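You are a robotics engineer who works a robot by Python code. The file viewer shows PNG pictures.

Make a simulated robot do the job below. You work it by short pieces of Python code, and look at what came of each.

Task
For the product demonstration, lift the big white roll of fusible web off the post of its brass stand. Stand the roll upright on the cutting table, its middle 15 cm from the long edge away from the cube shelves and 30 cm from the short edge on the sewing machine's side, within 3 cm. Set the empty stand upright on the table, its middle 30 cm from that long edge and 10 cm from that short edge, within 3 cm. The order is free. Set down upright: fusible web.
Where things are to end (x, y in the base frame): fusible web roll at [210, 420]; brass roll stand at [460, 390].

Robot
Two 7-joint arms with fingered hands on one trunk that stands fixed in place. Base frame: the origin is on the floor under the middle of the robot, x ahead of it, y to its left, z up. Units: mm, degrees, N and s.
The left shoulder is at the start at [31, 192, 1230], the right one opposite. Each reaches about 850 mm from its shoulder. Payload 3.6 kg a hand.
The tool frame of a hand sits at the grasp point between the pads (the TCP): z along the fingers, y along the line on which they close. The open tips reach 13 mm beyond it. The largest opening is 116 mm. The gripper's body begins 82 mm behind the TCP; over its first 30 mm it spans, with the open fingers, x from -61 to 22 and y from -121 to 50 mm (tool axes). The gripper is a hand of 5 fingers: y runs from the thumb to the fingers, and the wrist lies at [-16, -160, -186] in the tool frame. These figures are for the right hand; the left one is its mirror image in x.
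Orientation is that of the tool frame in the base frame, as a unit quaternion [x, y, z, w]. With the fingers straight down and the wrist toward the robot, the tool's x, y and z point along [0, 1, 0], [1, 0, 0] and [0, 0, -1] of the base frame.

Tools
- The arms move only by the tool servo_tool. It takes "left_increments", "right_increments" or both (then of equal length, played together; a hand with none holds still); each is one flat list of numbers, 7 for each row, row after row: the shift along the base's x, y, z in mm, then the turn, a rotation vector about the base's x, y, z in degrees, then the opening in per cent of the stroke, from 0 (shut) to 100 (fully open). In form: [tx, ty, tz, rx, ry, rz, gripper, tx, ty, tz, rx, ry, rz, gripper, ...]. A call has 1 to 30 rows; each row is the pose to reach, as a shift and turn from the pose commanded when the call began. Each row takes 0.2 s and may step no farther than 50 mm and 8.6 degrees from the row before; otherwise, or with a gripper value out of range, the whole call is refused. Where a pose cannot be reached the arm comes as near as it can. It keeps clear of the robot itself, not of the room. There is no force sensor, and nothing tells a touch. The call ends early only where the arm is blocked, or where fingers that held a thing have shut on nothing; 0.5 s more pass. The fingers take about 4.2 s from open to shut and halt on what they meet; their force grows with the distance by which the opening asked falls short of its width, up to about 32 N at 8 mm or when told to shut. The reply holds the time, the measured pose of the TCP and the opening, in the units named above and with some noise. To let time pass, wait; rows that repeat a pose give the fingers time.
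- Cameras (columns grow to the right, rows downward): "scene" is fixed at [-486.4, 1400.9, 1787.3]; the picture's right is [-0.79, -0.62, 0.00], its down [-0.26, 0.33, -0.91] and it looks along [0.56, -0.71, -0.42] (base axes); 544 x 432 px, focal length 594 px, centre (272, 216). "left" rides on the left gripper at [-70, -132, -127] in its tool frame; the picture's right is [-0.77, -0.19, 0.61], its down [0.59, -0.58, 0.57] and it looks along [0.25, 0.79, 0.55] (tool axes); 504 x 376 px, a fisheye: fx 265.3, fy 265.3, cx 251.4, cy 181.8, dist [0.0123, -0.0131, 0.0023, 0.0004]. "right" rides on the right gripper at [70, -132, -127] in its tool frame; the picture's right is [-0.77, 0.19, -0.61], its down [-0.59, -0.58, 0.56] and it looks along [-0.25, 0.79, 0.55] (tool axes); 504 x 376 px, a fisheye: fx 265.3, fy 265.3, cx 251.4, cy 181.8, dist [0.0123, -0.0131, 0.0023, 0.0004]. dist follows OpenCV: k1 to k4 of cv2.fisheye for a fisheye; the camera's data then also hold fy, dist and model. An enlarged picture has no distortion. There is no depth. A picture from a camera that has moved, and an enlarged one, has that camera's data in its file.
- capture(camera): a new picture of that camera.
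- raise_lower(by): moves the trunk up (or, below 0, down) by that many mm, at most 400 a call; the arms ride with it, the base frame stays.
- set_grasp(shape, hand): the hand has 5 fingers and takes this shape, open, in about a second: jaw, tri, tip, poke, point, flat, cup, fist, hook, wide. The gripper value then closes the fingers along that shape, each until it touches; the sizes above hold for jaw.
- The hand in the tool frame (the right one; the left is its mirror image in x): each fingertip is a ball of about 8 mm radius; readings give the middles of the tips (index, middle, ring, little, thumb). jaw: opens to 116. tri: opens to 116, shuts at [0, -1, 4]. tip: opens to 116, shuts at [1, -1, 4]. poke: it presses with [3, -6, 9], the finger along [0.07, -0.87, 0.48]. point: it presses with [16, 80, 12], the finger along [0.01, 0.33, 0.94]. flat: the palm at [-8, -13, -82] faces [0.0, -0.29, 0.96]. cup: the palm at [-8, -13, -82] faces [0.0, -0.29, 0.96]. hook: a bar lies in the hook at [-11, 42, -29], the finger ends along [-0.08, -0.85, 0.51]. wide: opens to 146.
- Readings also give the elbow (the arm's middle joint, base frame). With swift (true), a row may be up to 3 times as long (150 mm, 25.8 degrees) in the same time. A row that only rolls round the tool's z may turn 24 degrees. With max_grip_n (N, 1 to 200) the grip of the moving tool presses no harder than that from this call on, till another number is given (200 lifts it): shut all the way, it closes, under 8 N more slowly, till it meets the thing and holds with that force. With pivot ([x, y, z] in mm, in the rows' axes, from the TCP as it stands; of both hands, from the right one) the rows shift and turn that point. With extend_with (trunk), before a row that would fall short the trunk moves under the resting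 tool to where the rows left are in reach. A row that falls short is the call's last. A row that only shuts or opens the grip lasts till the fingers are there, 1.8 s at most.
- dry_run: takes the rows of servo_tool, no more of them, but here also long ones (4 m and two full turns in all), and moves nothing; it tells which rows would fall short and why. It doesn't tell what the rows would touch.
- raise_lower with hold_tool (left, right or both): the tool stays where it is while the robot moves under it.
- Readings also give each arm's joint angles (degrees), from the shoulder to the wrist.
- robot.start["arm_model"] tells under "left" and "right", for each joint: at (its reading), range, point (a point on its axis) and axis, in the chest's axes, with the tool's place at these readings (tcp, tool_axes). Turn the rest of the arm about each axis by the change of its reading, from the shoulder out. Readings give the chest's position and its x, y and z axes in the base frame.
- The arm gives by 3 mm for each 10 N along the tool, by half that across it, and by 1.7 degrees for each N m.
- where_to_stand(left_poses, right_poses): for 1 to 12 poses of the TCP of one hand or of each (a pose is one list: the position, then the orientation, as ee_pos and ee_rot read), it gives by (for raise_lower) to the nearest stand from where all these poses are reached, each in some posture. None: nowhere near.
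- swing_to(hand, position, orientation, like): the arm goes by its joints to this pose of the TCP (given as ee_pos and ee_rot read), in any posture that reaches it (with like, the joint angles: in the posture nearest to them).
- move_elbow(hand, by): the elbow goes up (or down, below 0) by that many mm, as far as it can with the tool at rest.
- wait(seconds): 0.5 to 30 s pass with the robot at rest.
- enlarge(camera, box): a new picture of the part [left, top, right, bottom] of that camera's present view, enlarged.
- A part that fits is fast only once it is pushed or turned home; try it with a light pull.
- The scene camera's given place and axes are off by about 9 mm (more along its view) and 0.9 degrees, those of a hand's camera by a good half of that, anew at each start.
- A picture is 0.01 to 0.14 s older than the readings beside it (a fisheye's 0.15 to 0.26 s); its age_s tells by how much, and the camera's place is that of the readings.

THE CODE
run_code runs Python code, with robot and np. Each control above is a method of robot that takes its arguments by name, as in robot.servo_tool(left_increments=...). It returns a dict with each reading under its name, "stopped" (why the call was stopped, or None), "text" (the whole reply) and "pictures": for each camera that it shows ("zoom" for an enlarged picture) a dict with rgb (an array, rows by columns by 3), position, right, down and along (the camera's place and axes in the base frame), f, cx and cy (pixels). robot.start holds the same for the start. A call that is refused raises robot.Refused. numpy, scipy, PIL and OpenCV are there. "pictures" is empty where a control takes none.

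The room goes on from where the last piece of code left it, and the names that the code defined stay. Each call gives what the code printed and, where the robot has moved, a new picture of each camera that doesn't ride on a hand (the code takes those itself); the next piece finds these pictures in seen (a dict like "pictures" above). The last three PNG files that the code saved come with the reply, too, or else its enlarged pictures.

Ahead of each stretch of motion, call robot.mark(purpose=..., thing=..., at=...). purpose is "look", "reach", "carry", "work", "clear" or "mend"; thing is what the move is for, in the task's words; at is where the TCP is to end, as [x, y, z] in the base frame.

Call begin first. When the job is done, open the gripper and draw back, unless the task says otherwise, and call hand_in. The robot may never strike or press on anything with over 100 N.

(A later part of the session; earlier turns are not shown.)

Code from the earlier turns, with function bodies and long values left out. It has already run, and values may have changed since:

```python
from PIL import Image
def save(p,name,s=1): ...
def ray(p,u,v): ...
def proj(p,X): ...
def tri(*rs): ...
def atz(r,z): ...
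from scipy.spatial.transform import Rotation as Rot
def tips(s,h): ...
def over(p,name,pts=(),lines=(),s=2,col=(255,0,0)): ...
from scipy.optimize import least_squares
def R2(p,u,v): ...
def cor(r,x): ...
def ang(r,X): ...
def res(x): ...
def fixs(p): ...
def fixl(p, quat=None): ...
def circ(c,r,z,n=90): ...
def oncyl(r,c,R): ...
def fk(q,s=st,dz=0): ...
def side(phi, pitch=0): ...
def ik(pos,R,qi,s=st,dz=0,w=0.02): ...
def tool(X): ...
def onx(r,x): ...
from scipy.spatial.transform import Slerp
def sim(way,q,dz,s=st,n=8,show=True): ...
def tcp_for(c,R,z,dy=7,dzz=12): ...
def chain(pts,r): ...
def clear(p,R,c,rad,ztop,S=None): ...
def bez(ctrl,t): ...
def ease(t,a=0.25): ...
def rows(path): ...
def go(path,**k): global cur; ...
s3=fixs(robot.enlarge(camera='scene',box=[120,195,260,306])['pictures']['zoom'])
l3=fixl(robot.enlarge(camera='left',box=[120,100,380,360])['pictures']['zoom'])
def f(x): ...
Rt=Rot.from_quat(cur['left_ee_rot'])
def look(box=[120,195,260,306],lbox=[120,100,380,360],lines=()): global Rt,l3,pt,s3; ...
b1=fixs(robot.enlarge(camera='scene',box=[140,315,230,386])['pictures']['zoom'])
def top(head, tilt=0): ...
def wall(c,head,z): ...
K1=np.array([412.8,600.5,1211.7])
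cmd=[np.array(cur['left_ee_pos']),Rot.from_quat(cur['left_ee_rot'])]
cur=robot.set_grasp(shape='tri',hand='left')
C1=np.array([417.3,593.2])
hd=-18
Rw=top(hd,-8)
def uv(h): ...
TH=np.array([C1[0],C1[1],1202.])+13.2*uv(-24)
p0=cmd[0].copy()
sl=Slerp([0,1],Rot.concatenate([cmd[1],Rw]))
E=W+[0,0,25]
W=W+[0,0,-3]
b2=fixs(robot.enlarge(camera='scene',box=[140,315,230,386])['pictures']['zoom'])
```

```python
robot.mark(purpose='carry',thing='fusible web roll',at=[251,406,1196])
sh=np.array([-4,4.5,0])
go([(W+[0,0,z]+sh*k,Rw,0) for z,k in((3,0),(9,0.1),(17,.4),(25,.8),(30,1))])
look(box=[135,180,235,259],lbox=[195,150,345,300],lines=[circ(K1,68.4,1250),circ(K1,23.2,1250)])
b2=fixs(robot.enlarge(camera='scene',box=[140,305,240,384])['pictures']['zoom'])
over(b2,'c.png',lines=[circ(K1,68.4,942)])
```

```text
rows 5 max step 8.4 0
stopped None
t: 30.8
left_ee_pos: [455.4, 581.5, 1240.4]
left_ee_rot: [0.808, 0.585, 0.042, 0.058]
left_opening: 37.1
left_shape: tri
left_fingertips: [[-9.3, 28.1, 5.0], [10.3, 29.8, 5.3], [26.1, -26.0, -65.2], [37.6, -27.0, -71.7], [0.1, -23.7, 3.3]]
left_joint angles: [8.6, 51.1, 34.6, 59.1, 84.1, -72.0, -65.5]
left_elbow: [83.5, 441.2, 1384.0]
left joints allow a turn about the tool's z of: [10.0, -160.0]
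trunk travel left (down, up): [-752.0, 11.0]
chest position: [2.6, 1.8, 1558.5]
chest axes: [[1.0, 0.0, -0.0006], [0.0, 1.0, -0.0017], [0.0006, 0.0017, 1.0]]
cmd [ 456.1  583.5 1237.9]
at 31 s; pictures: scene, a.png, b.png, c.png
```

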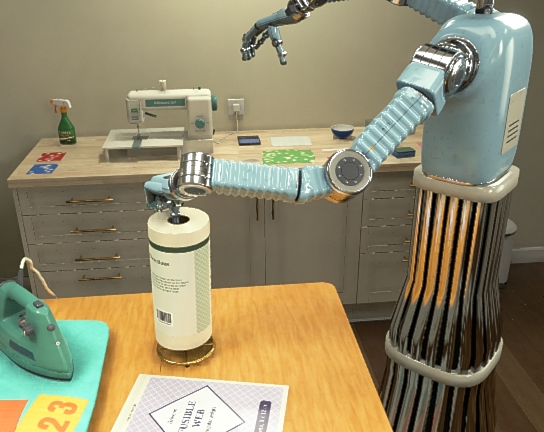

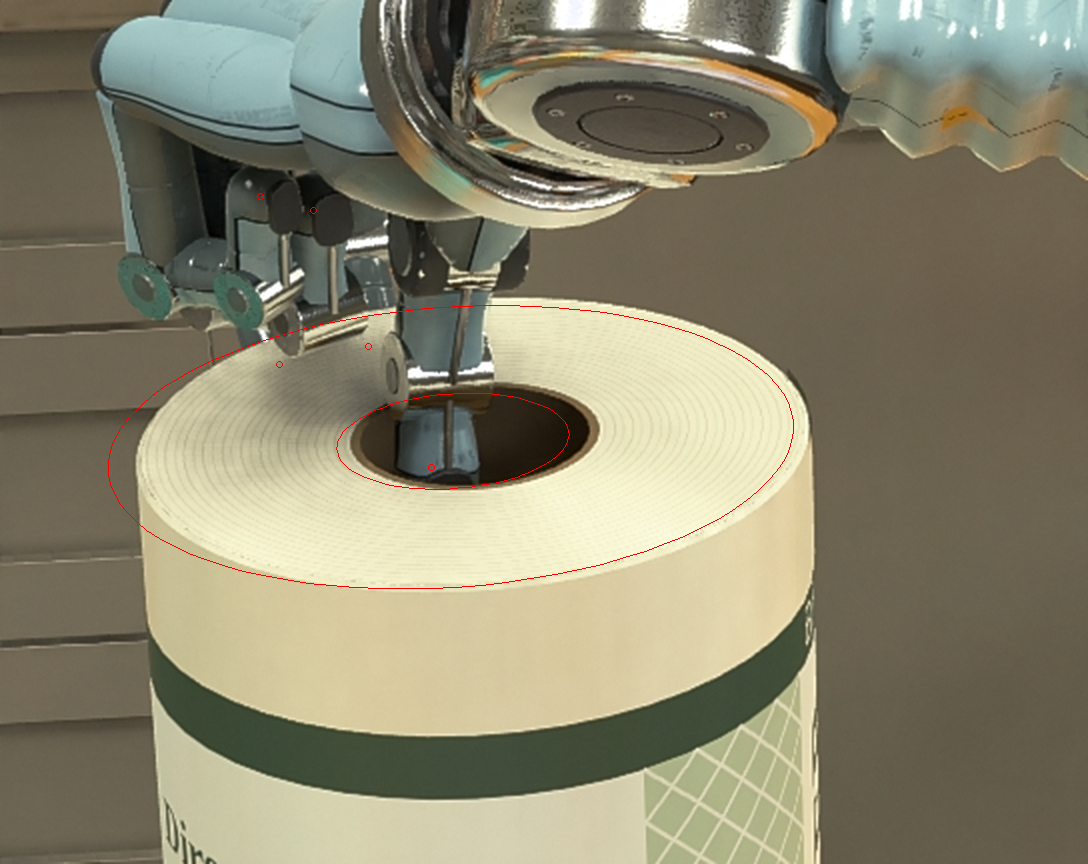

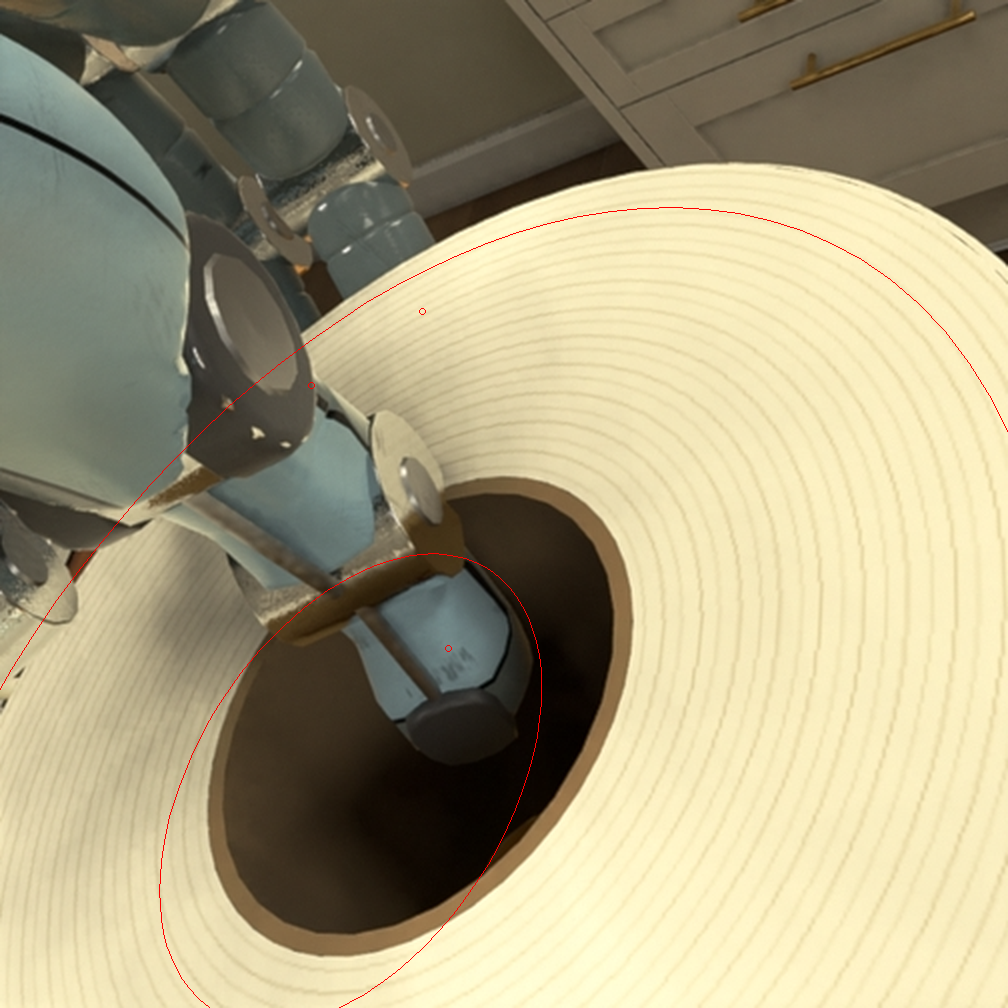

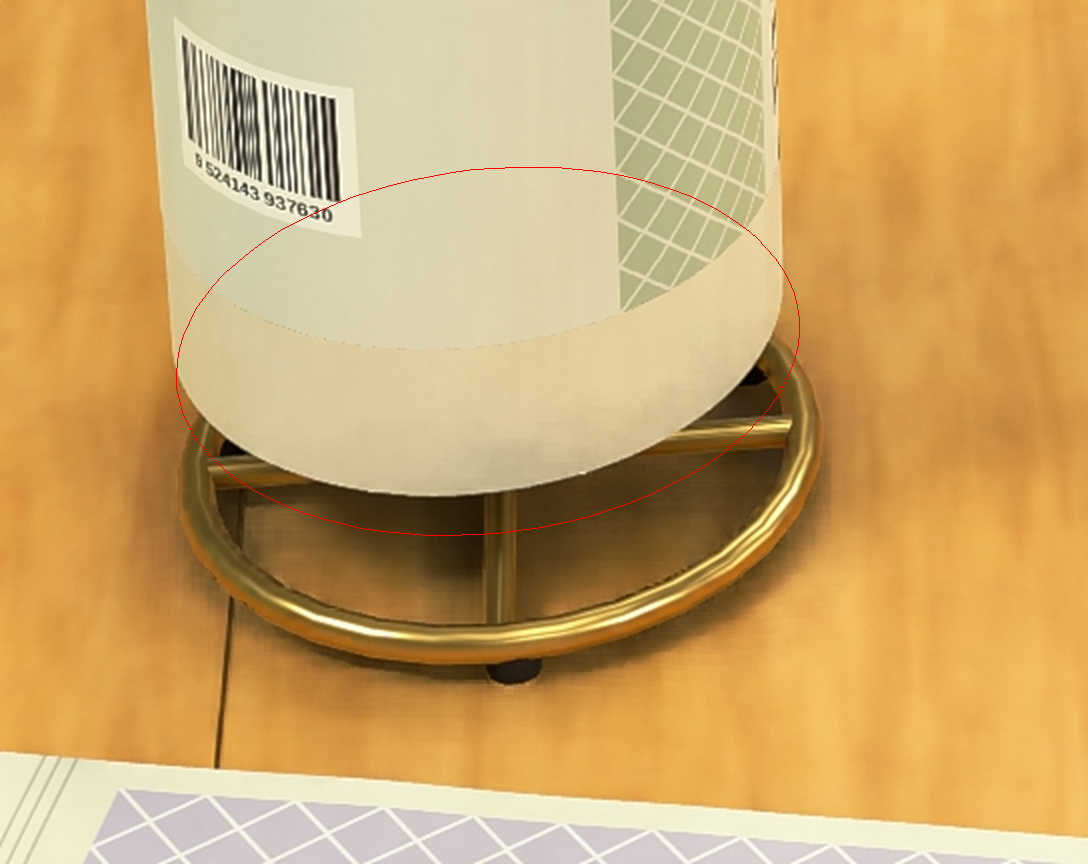

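```python
LR=308.5
def fitroll(obs,x0):
    # obs: (ray, radius, depth below top) rim points; depth None = silhouette
    def f(x):
        c=x[:3];ax=np.array([x[3],x[4],-1]);ax/=np.linalg.norm(ax);o=[]
        for (p,d),rad,dep in obs:
            if dep is None:
                n=np.cross(d,ax);n/=np.linalg.norm(n);o.append(abs(n@(c-p))-rad)
            else:
                cc=c+ax*dep
                if rad==0:o+=list(np.cross(cc-p,d)*2)
                else:
                    X=p+d*((cc-p)@ax)/(d@ax);o.append((np.linalg.norm(X-cc)-rad)*.7)
        return o
    s=least_squares(f,list(x0)+[0,0]);x=s.x;ax=np.array([x[3],x[4],-1]);ax/=np.linalg.norm(ax)
    print('top',x[:3],'bottom',x[:3]+ax*LR,'lean',round(np.degrees(np.arccos(-ax[2])),1),'toward',round(np.degrees(np.arctan2(ax[1],ax[0]))),'rms',round(np.sqrt(np.mean(s.fun**2)),1),'top in tool',tool(x[:3]),'axis in tool deg',np.degrees(np.arcsin(Rt.inv().apply(ax)[:2])))
    return x[:3],ax
tc,ax=fitroll([(R2(s3,475,436),0,0),(R2(l3,428,703),0,0),(R2(b2,430,497),68.4,LR),(R2(b2,300,475),68.4,LR),(R2(b2,600,468),68.4,LR),(R2(b2,166,300),68,None),(R2(b2,783,270),68,None)],[413,600,1250])
print(tips(cur,'left'))
```

```text
top [ 416.   591.3 1246.1] bottom [431.8 586.7 938. ] lean 3.1 toward -16 rms 0.7 top in tool [ -3.  -39.2 -11.4] axis in tool deg [ 0.1 -5.2]
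[[ 479.6  563.8 1239.5]
 [ 487.4  581.8 1239.4]
 [ 430.3  617.2 1301.2]
 [ 432.   628.8 1307.5]
 [ 433.6  588.8 1233.7]]
at 31 s; pictures: none, as the robot has not moved
```

```python
p0=cmd[0].copy();R1=top(hd,-4.5);sl=Slerp([0,1],Rot.concatenate([cmd[1],R1]));lprev=l3
go([(p0+np.array([-1,6,0])*min(1,t*1.5)+[0,0,80*float(ease(t,.35))],sl(min(1,t*1.3)),0) for t in np.linspace(0,1,8)[1:]])
look(box=[110,140,260,360],lbox=[195,150,345,300],lines=[circ(K1,68.4,1330),circ(K1,68.4,1022),circ(K1,71,912)])
Image.fromarray(np.hstack([lprev['rgb'],l3['rgb']]).astype(np.uint8)).save('b.png')
b2=fixs(robot.enlarge(camera='scene',box=[125,280,245,376])['pictures']['zoom'])
over(b2,'c.png',lines=[circ(K1,68.4,1022)])
```

```text
rows 7 max step 17.6 0.7
stopped None
t: 32.6
left_ee_pos: [454.5, 589.0, 1318.3]
left_ee_rot: [0.808, 0.588, 0.023, 0.033]
left_opening: 37.1
left_shape: tri
left_fingertips: [[-9.3, 28.1, 5.0], [9.9, 28.5, 4.7], [26.1, -26.0, -65.2], [37.6, -27.0, -71.7], [0.1, -23.7, 3.3]]
left_joint angles: [10.2, 58.9, 33.8, 64.3, 82.9, -78.0, -53.9]
left_elbow: [87.5, 466.7, 1417.8]
left joints allow a turn about the tool's z of: [20.0, -160.0]
trunk travel left (down, up): [-752.0, 11.0]
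chest position: [2.6, 2.0, 1558.5]
chest axes: [[1.0, 0.0001, -0.0006], [-0.0001, 1.0, -0.0018], [0.0006, 0.0018, 1.0]]
cmd [ 455.1  589.5 1317.9]
at 33 s; pictures: scene, a.png, b.png, c.png
```

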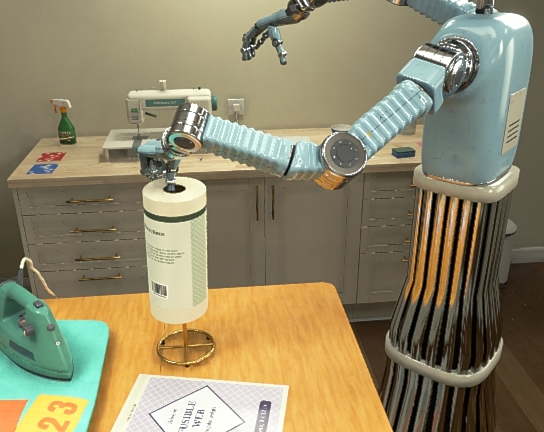

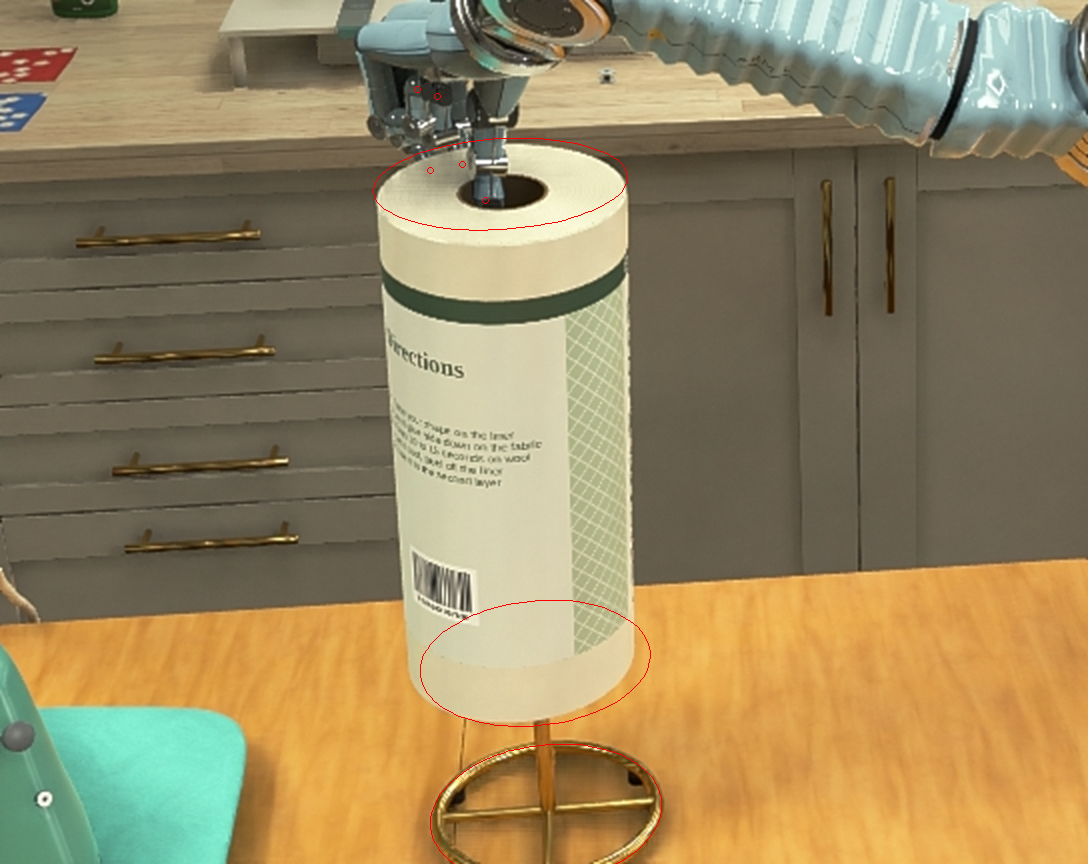

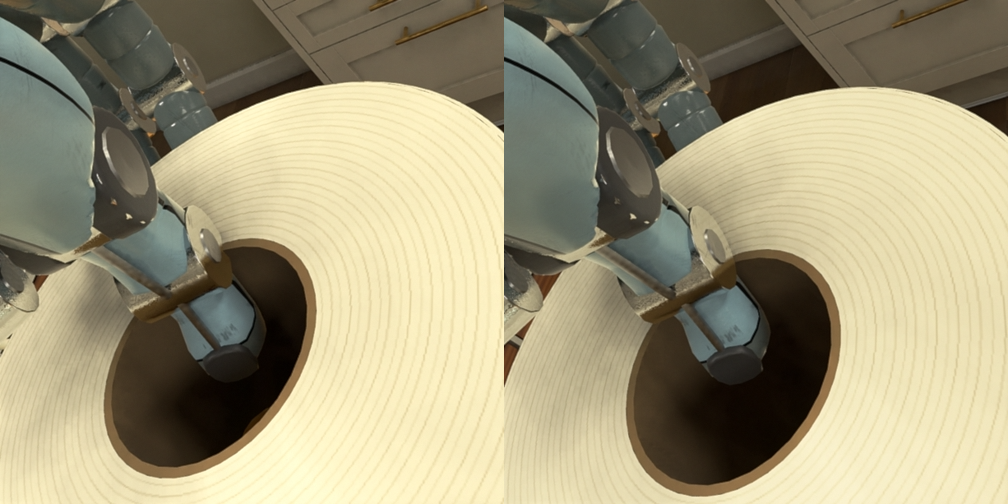

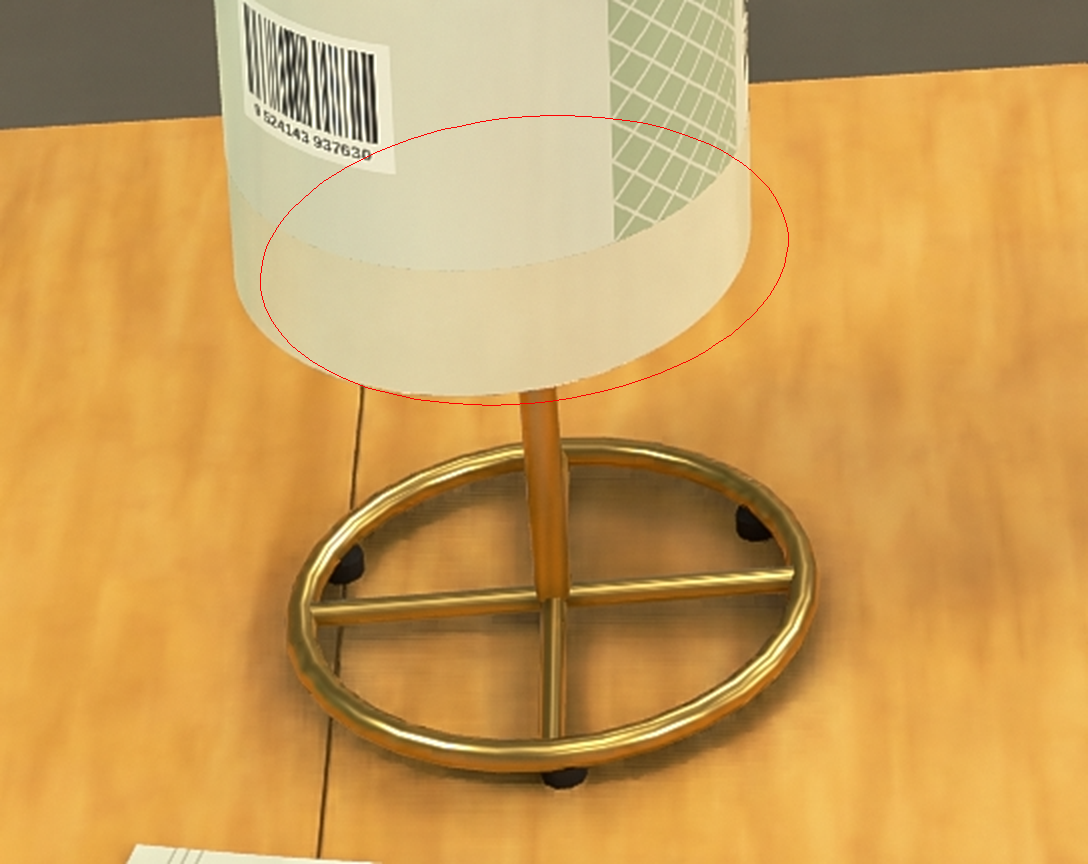

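```python
s5=fixs(robot.enlarge(camera='scene',box=[130,155,220,226])['pictures']['zoom']);save(s5,'a.png',2);save(l3,'b.png',2)
def hole(p,seed=None,thr=0.55):
    im=np.asarray(p['rgb']).astype(float);return im
tc,ax=fitroll([(R2(s3,502.5,191.5),0,0),(R2(l3,460,735),0,0),(R2(b2,460,396),68.4,LR),(R2(b2,320,370),68.4,LR),(R2(b2,620,367),68.4,LR),(R2(b2,232,230),68,None),(R2(b2,750,200),68,None)],[413,600,1330])
print(tips(cur,'left'))
print('post base',atz(R2(b2,552,600),912))
rr=robot.capture(camera='right')['pictures']['right'];save(rr,'c.png',2)
```

```text
top [ 415.2  597.4 1322. ] bottom [ 435.   592.1 1014.2] lean 3.8 toward -15 rms 0.9 top in tool [ -4.1 -39.6  -6.9] axis in tool deg [ 0.3 -0.8]
[[ 478.7  571.4 1315.6]
 [ 484.9  589.6 1315.9]
 [ 432.9  623.5 1381.2]
 [ 435.   634.9 1387.5]
 [ 432.3  596.3 1313.1]]
post base [412.2 600.6 912. ]
at 33 s; pictures: a.png, b.png, c.png
```

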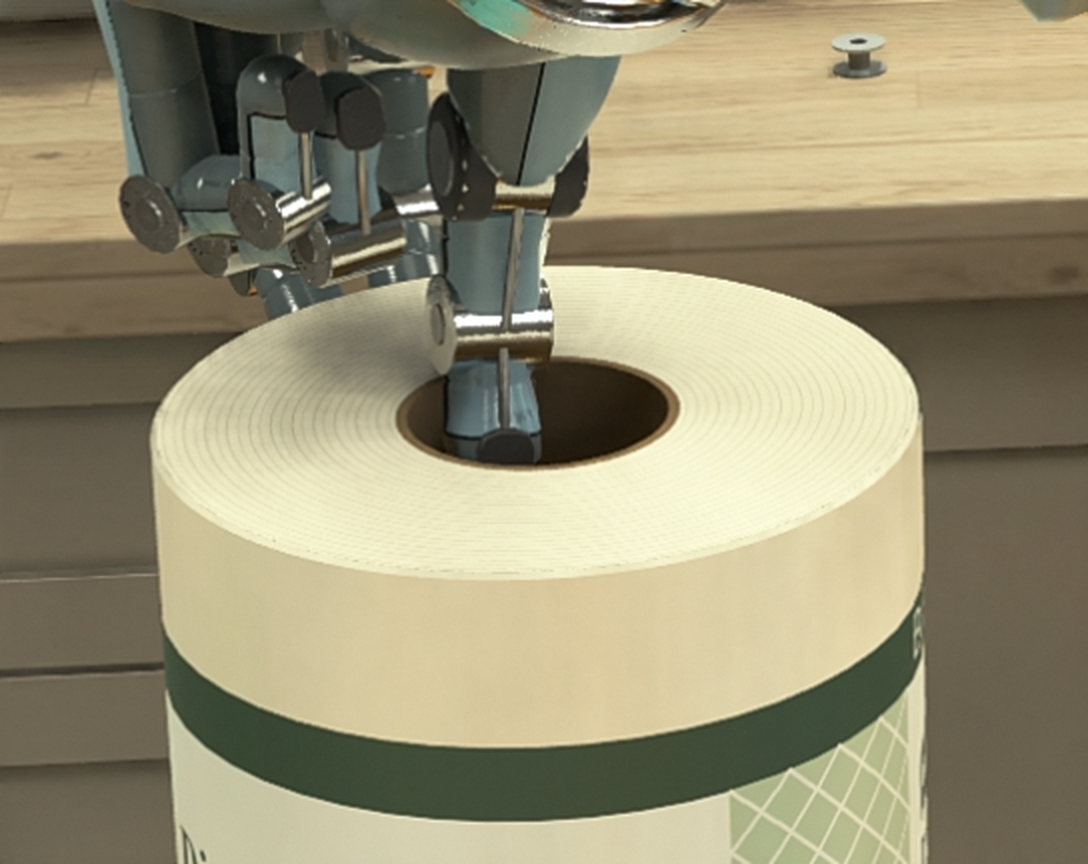

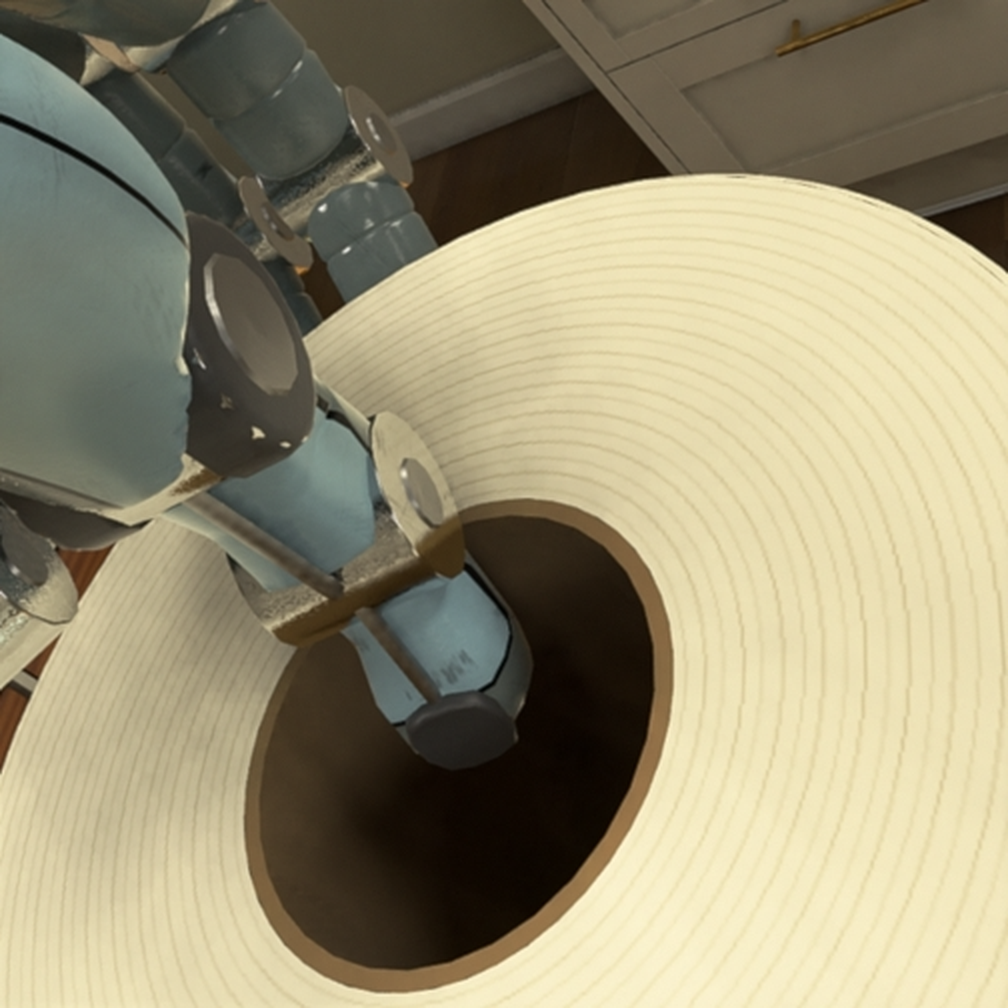

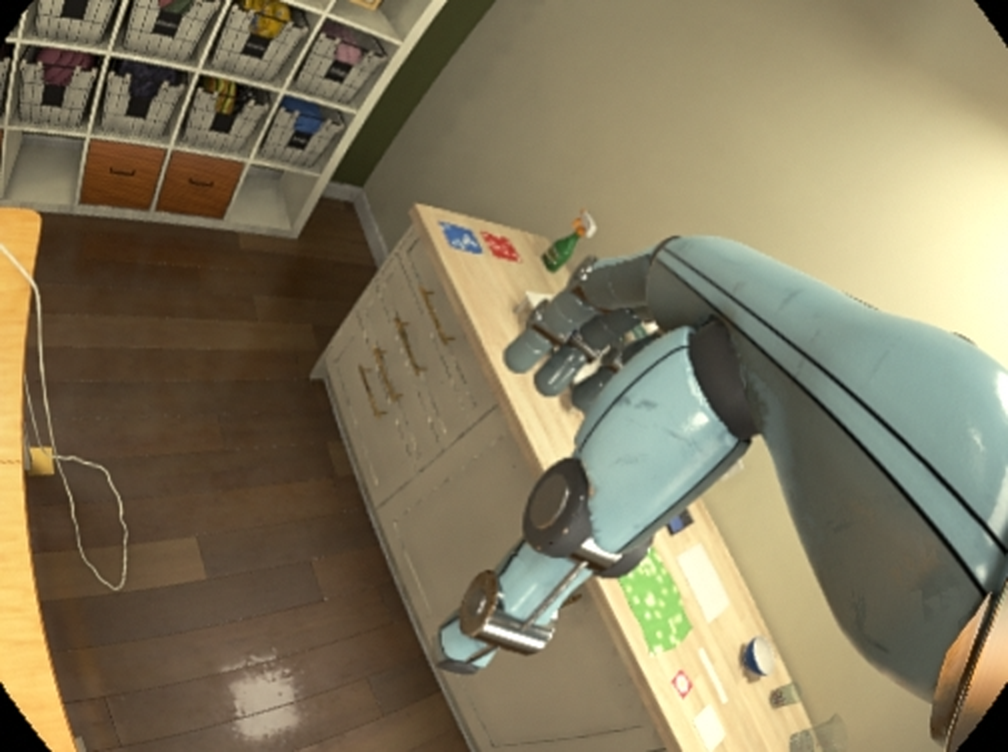

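```python
print('IP',onx(R2(l3,422,490),-13.5),'MCP',onx(R2(l3,250,322),-18.5))
p0=cmd[0].copy();E=p0+[9.5,-2.5,-101]
robot.mark(purpose='mend',thing='fusible web roll',at=[float(v) for v in E])
path=[(p0+[0,0,-z],R1,0) for z in(5,18,38,58,75,87,94)]+[(p0+[4.5,-1.2,-98],top(hd,-3.5),0),(E,top(hd,-2.5),0)]
go(path)
look(box=[135,190,235,269],lbox=[195,150,345,300],lines=[circ(K1,23.2,1224)])
b2=fixs(robot.enlarge(camera='scene',box=[140,315,230,386])['pictures']['zoom']);save(b2,'c.png',2)
print(tips(cur,'left'))
```

```text
IP [-13.5 -20.  -16.7] MCP [-18.5 -24.8 -50.7]
rows 9 max step 20.0 1.0
stopped None
t: 34.8
left_ee_pos: [464.0, 584.1, 1222.2]
left_ee_rot: [0.809, 0.587, 0.015, 0.018]
left_opening: 37.0
left_shape: tri
left_fingertips: [[-9.3, 28.1, 5.0], [9.9, 28.5, 4.7], [26.1, -26.0, -65.2], [37.6, -27.0, -71.7], [0.1, -23.7, 3.3]]
left_joint angles: [12.6, 52.5, 29.7, 54.2, 80.0, -71.7, -64.9]
left_elbow: [103.5, 447.4, 1392.6]
left joints allow a turn about the tool's z of: [10.0, -150.0]
trunk travel left (down, up): [-752.0, 11.0]
chest position: [1.2, 1.7, 1559.1]
chest axes: [[1.0, -0.0004, -0.0003], [0.0004, 1.0, -0.0012], [0.0003, 0.0012, 1.0]]
cmd [ 464.6  587.  1216.9]
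[[ 488.   566.5 1218.5]
 [ 494.3  584.6 1218.9]
 [ 444.4  617.7 1286.2]
 [ 446.8  629.  1292.7]
 [ 441.7  591.5 1217.8]]
at 35 s; pictures: scene, a.png, b.png, c.png
```

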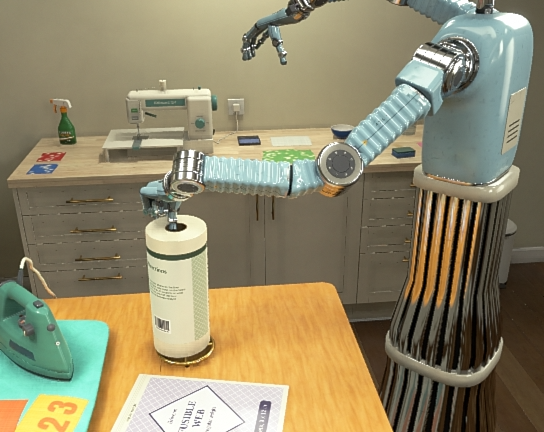

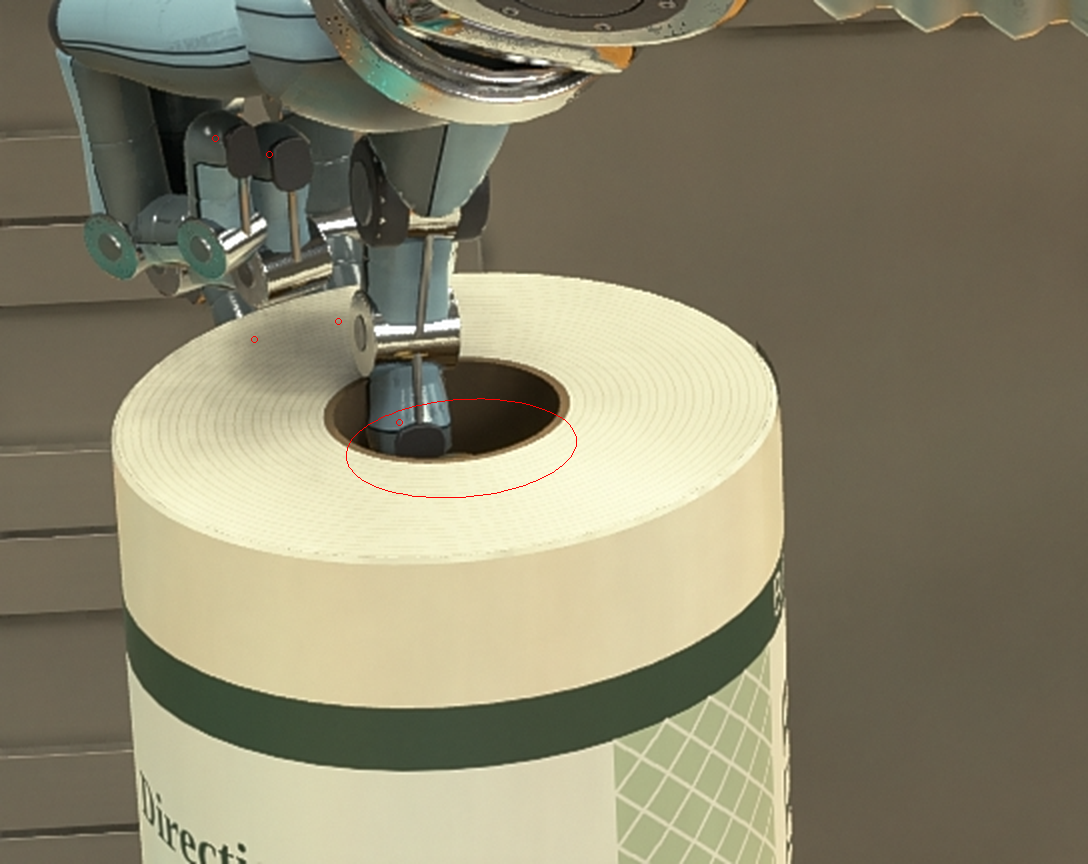

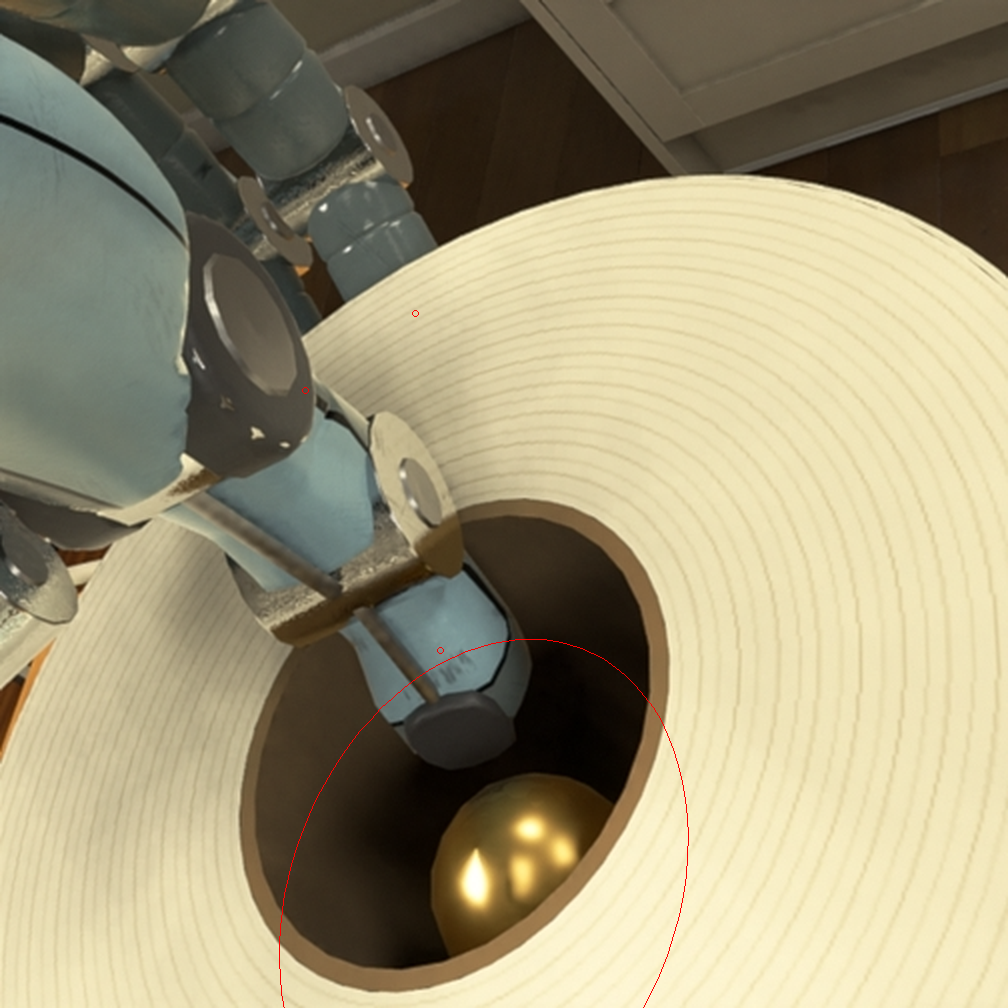

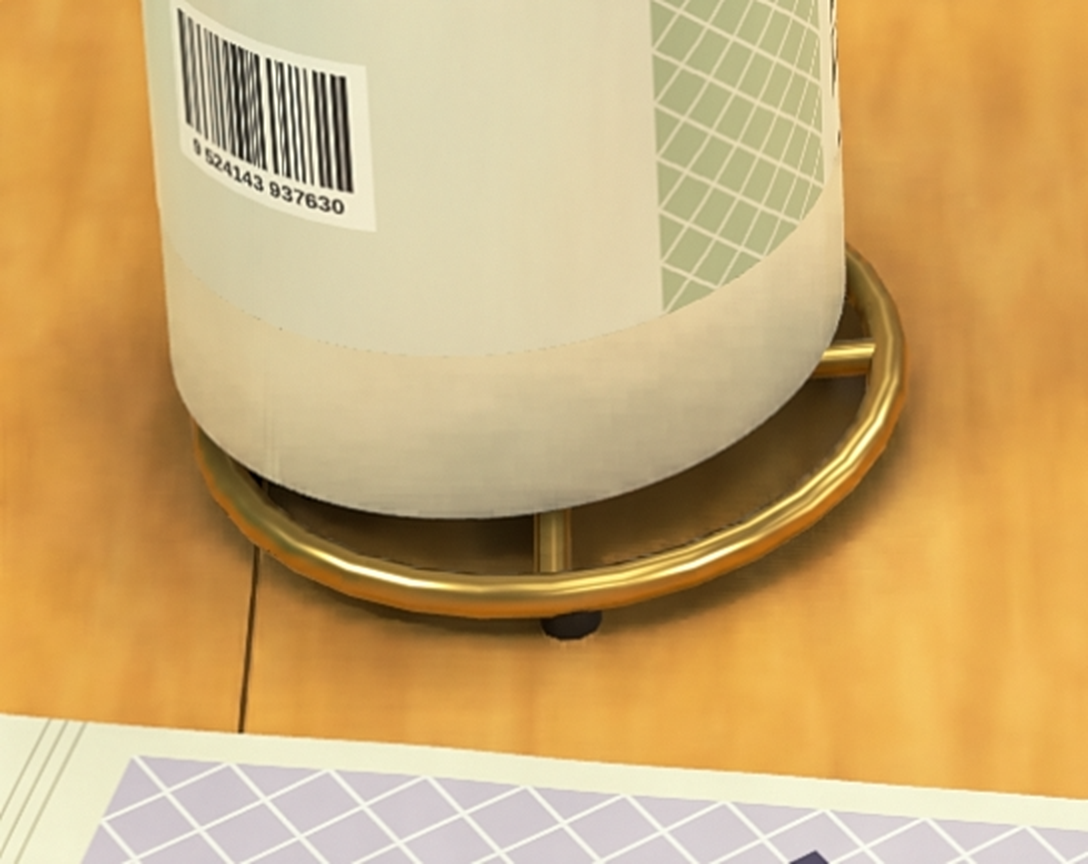

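```python
p0=cmd[0].copy();u=uv(hd);R2_=top(hd,-2.5)
robot.mark(purpose='mend',thing='fusible web roll',at=[float(v) for v in p0+u*4+[0,0,28]])
go([(p0+u*1+[0,0,1],R2_,34),(p0+u*2.5+[0,0,2],R2_,39),(p0+u*4+[0,0,3],R2_,43),(p0+u*4+[0,0,6],R2_,43),(p0+u*4+[0,0,16],R2_,43),(p0+u*4+[0,0,28],R2_,43)])
look(box=[135,190,235,269],lbox=[195,150,345,300])
print(tips(cur,'left'))
b2=fixs(robot.enlarge(camera='scene',box=[140,315,230,386])['pictures']['zoom']);save(b2,'c.png',2)
```

```text
rows 6 max step 12.0 0
stopped None
t: 37.2
left_ee_pos: [467.0, 584.5, 1246.9]
left_ee_rot: [0.81, 0.586, 0.014, 0.019]
left_opening: 52.0
left_shape: tri
left_fingertips: [[-9.3, 33.6, 5.0], [8.9, 33.3, 5.0], [24.8, -27.5, -51.8], [36.6, -28.4, -60.2], [-0.6, -34.9, 4.8]]
left_joint angles: [13.3, 54.2, 29.7, 56.0, 79.9, -73.4, -61.7]
left_elbow: [104.1, 448.9, 1399.7]
left joints allow a turn about the tool's z of: [10.0, -150.0]
trunk travel left (down, up): [-752.0, 11.0]
chest position: [1.2, 0.8, 1558.5]
chest axes: [[1.0, -0.0001, 0.0002], [0.0001, 1.0, -0.0005], [-0.0002, 0.0005, 1.0]]
cmd [ 468.4  585.8 1244.9]
[[ 496.2  565.1 1243.5]
 [ 501.6  582.5 1243.5]
 [ 446.3  617.4 1297.4]
 [ 448.8  629.  1305.7]
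 [ 433.9  594.8 1240.5]]
at 37 s; pictures: scene, a.png, b.png, c.png
```

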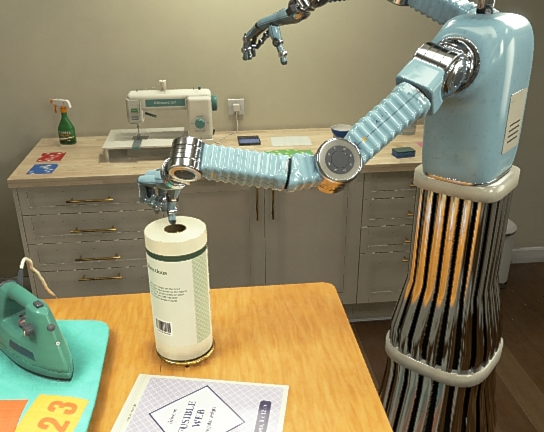

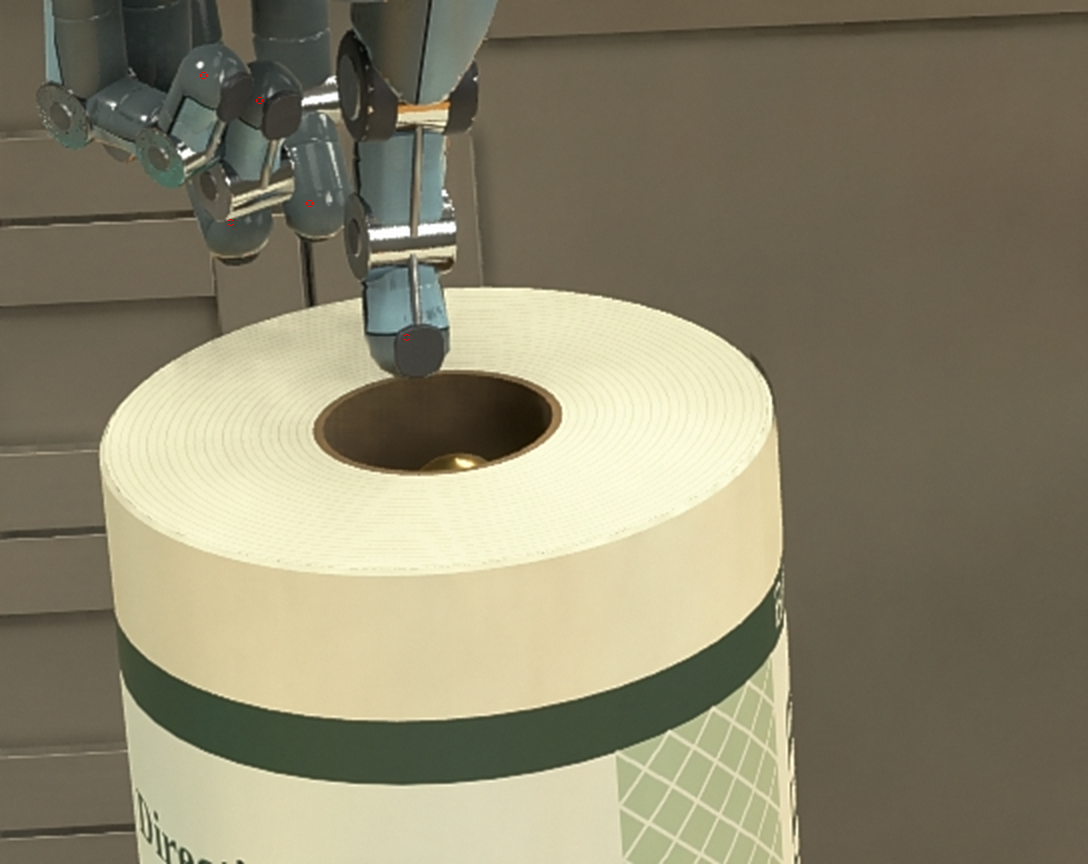

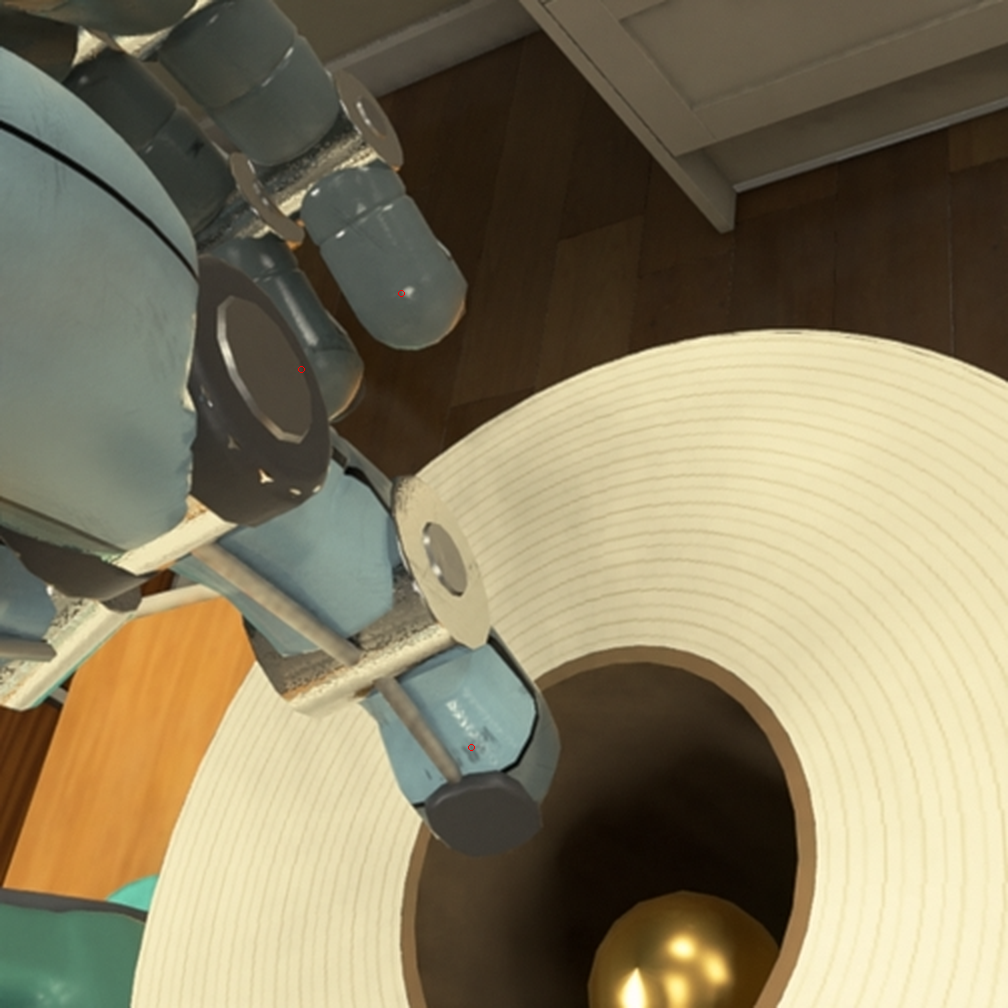

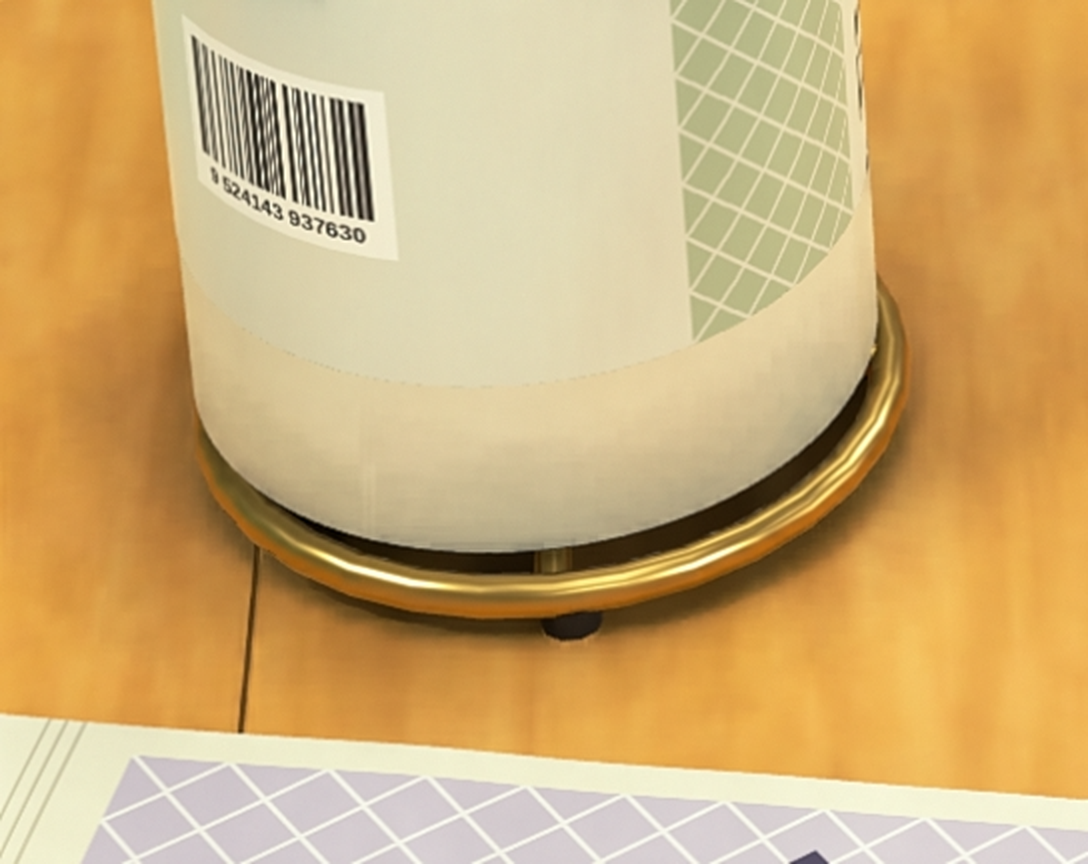

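```python
hc=atz(R2(s3,438,422.5),1224.3);print('hole scene',hc)
obs=[(R2(l3,*p),25.3,0) for p in[(640,646),(816,880),(401,930),(760,714),(800,1000)]]
def f(x):
    return [np.linalg.norm(atz(r_,x[2])[:2]-x[:2])-25.3 for r_,_,_ in obs]+list(np.cross(x-R2(s3,438,422.5)[0],R2(s3,438,422.5)[1]))
s=least_squares(f,hc);print(s.x,s.fun);hc=s.x
kc,e=tri(R2(s3,457,504),R2(l3,686,992));print('knob',kc,e[0],'offset',hc-kc)
robot.mark(purpose='reach',thing='fusible web roll',at=[466,585,1192])
cur=robot.set_grasp(shape='jaw',hand='left')
p0=cmd[0].copy()
go([(p0+[0,0,-4*t],top(hd,-2.5-2*t),45) for t in np.linspace(0,1,12)[1:]])
look(box=[135,180,235,259],lbox=[195,150,345,300],lines=[circ(hc,68.4,hc[2]),circ(hc,23.2,hc[2])])
print(tips(cur,'left'))
```

```text
hole scene [ 424.9  595.8 1224.3]
[ 423.5  596.2 1224.8] [ 1.  -0.1  0.2 -0.6  1.2  0.1 -0.2  0.5]
knob [ 417.6  598.8 1209.1] 0.11020808178895361 offset [ 5.9 -2.5 15.7]
rows 11 max step 0.4 0.2
stopped None
t: 40.7
left_ee_pos: [466.3, 584.1, 1242.8]
left_ee_rot: [0.809, 0.587, 0.023, 0.032]
left_opening: 52.9
left_shape: jaw
left_fingertips: [[-8.1, 32.5, 5.0], [8.9, 34.5, 4.7], [27.7, 35.6, -0.3], [42.9, 38.6, -16.9], [0.0, -35.3, 5.9]]
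left_joint angles: [12.9, 53.2, 30.8, 55.4, 80.9, -72.7, -63.7]
left_elbow: [103.8, 446.8, 1395.6]
left joints allow a turn about the tool's z of: [10.0, -150.0]
trunk travel left (down, up): [-752.0, 11.0]
chest position: [1.1, 0.8, 1558.5]
chest axes: [[1.0, 0.0, 0.0002], [0.0, 1.0, -0.0005], [-0.0002, 0.0005, 1.0]]
cmd [ 468.4  585.8 1240.9]
[[ 495.   566.2 1240.4]
 [ 502.1  581.8 1240.8]
 [ 508.6  599.4 1245.9]
 [ 514.9  613.4 1262.7]
 [ 433.3  594.9 1234.1]]
at 41 s; pictures: scene, a.png, b.png
```

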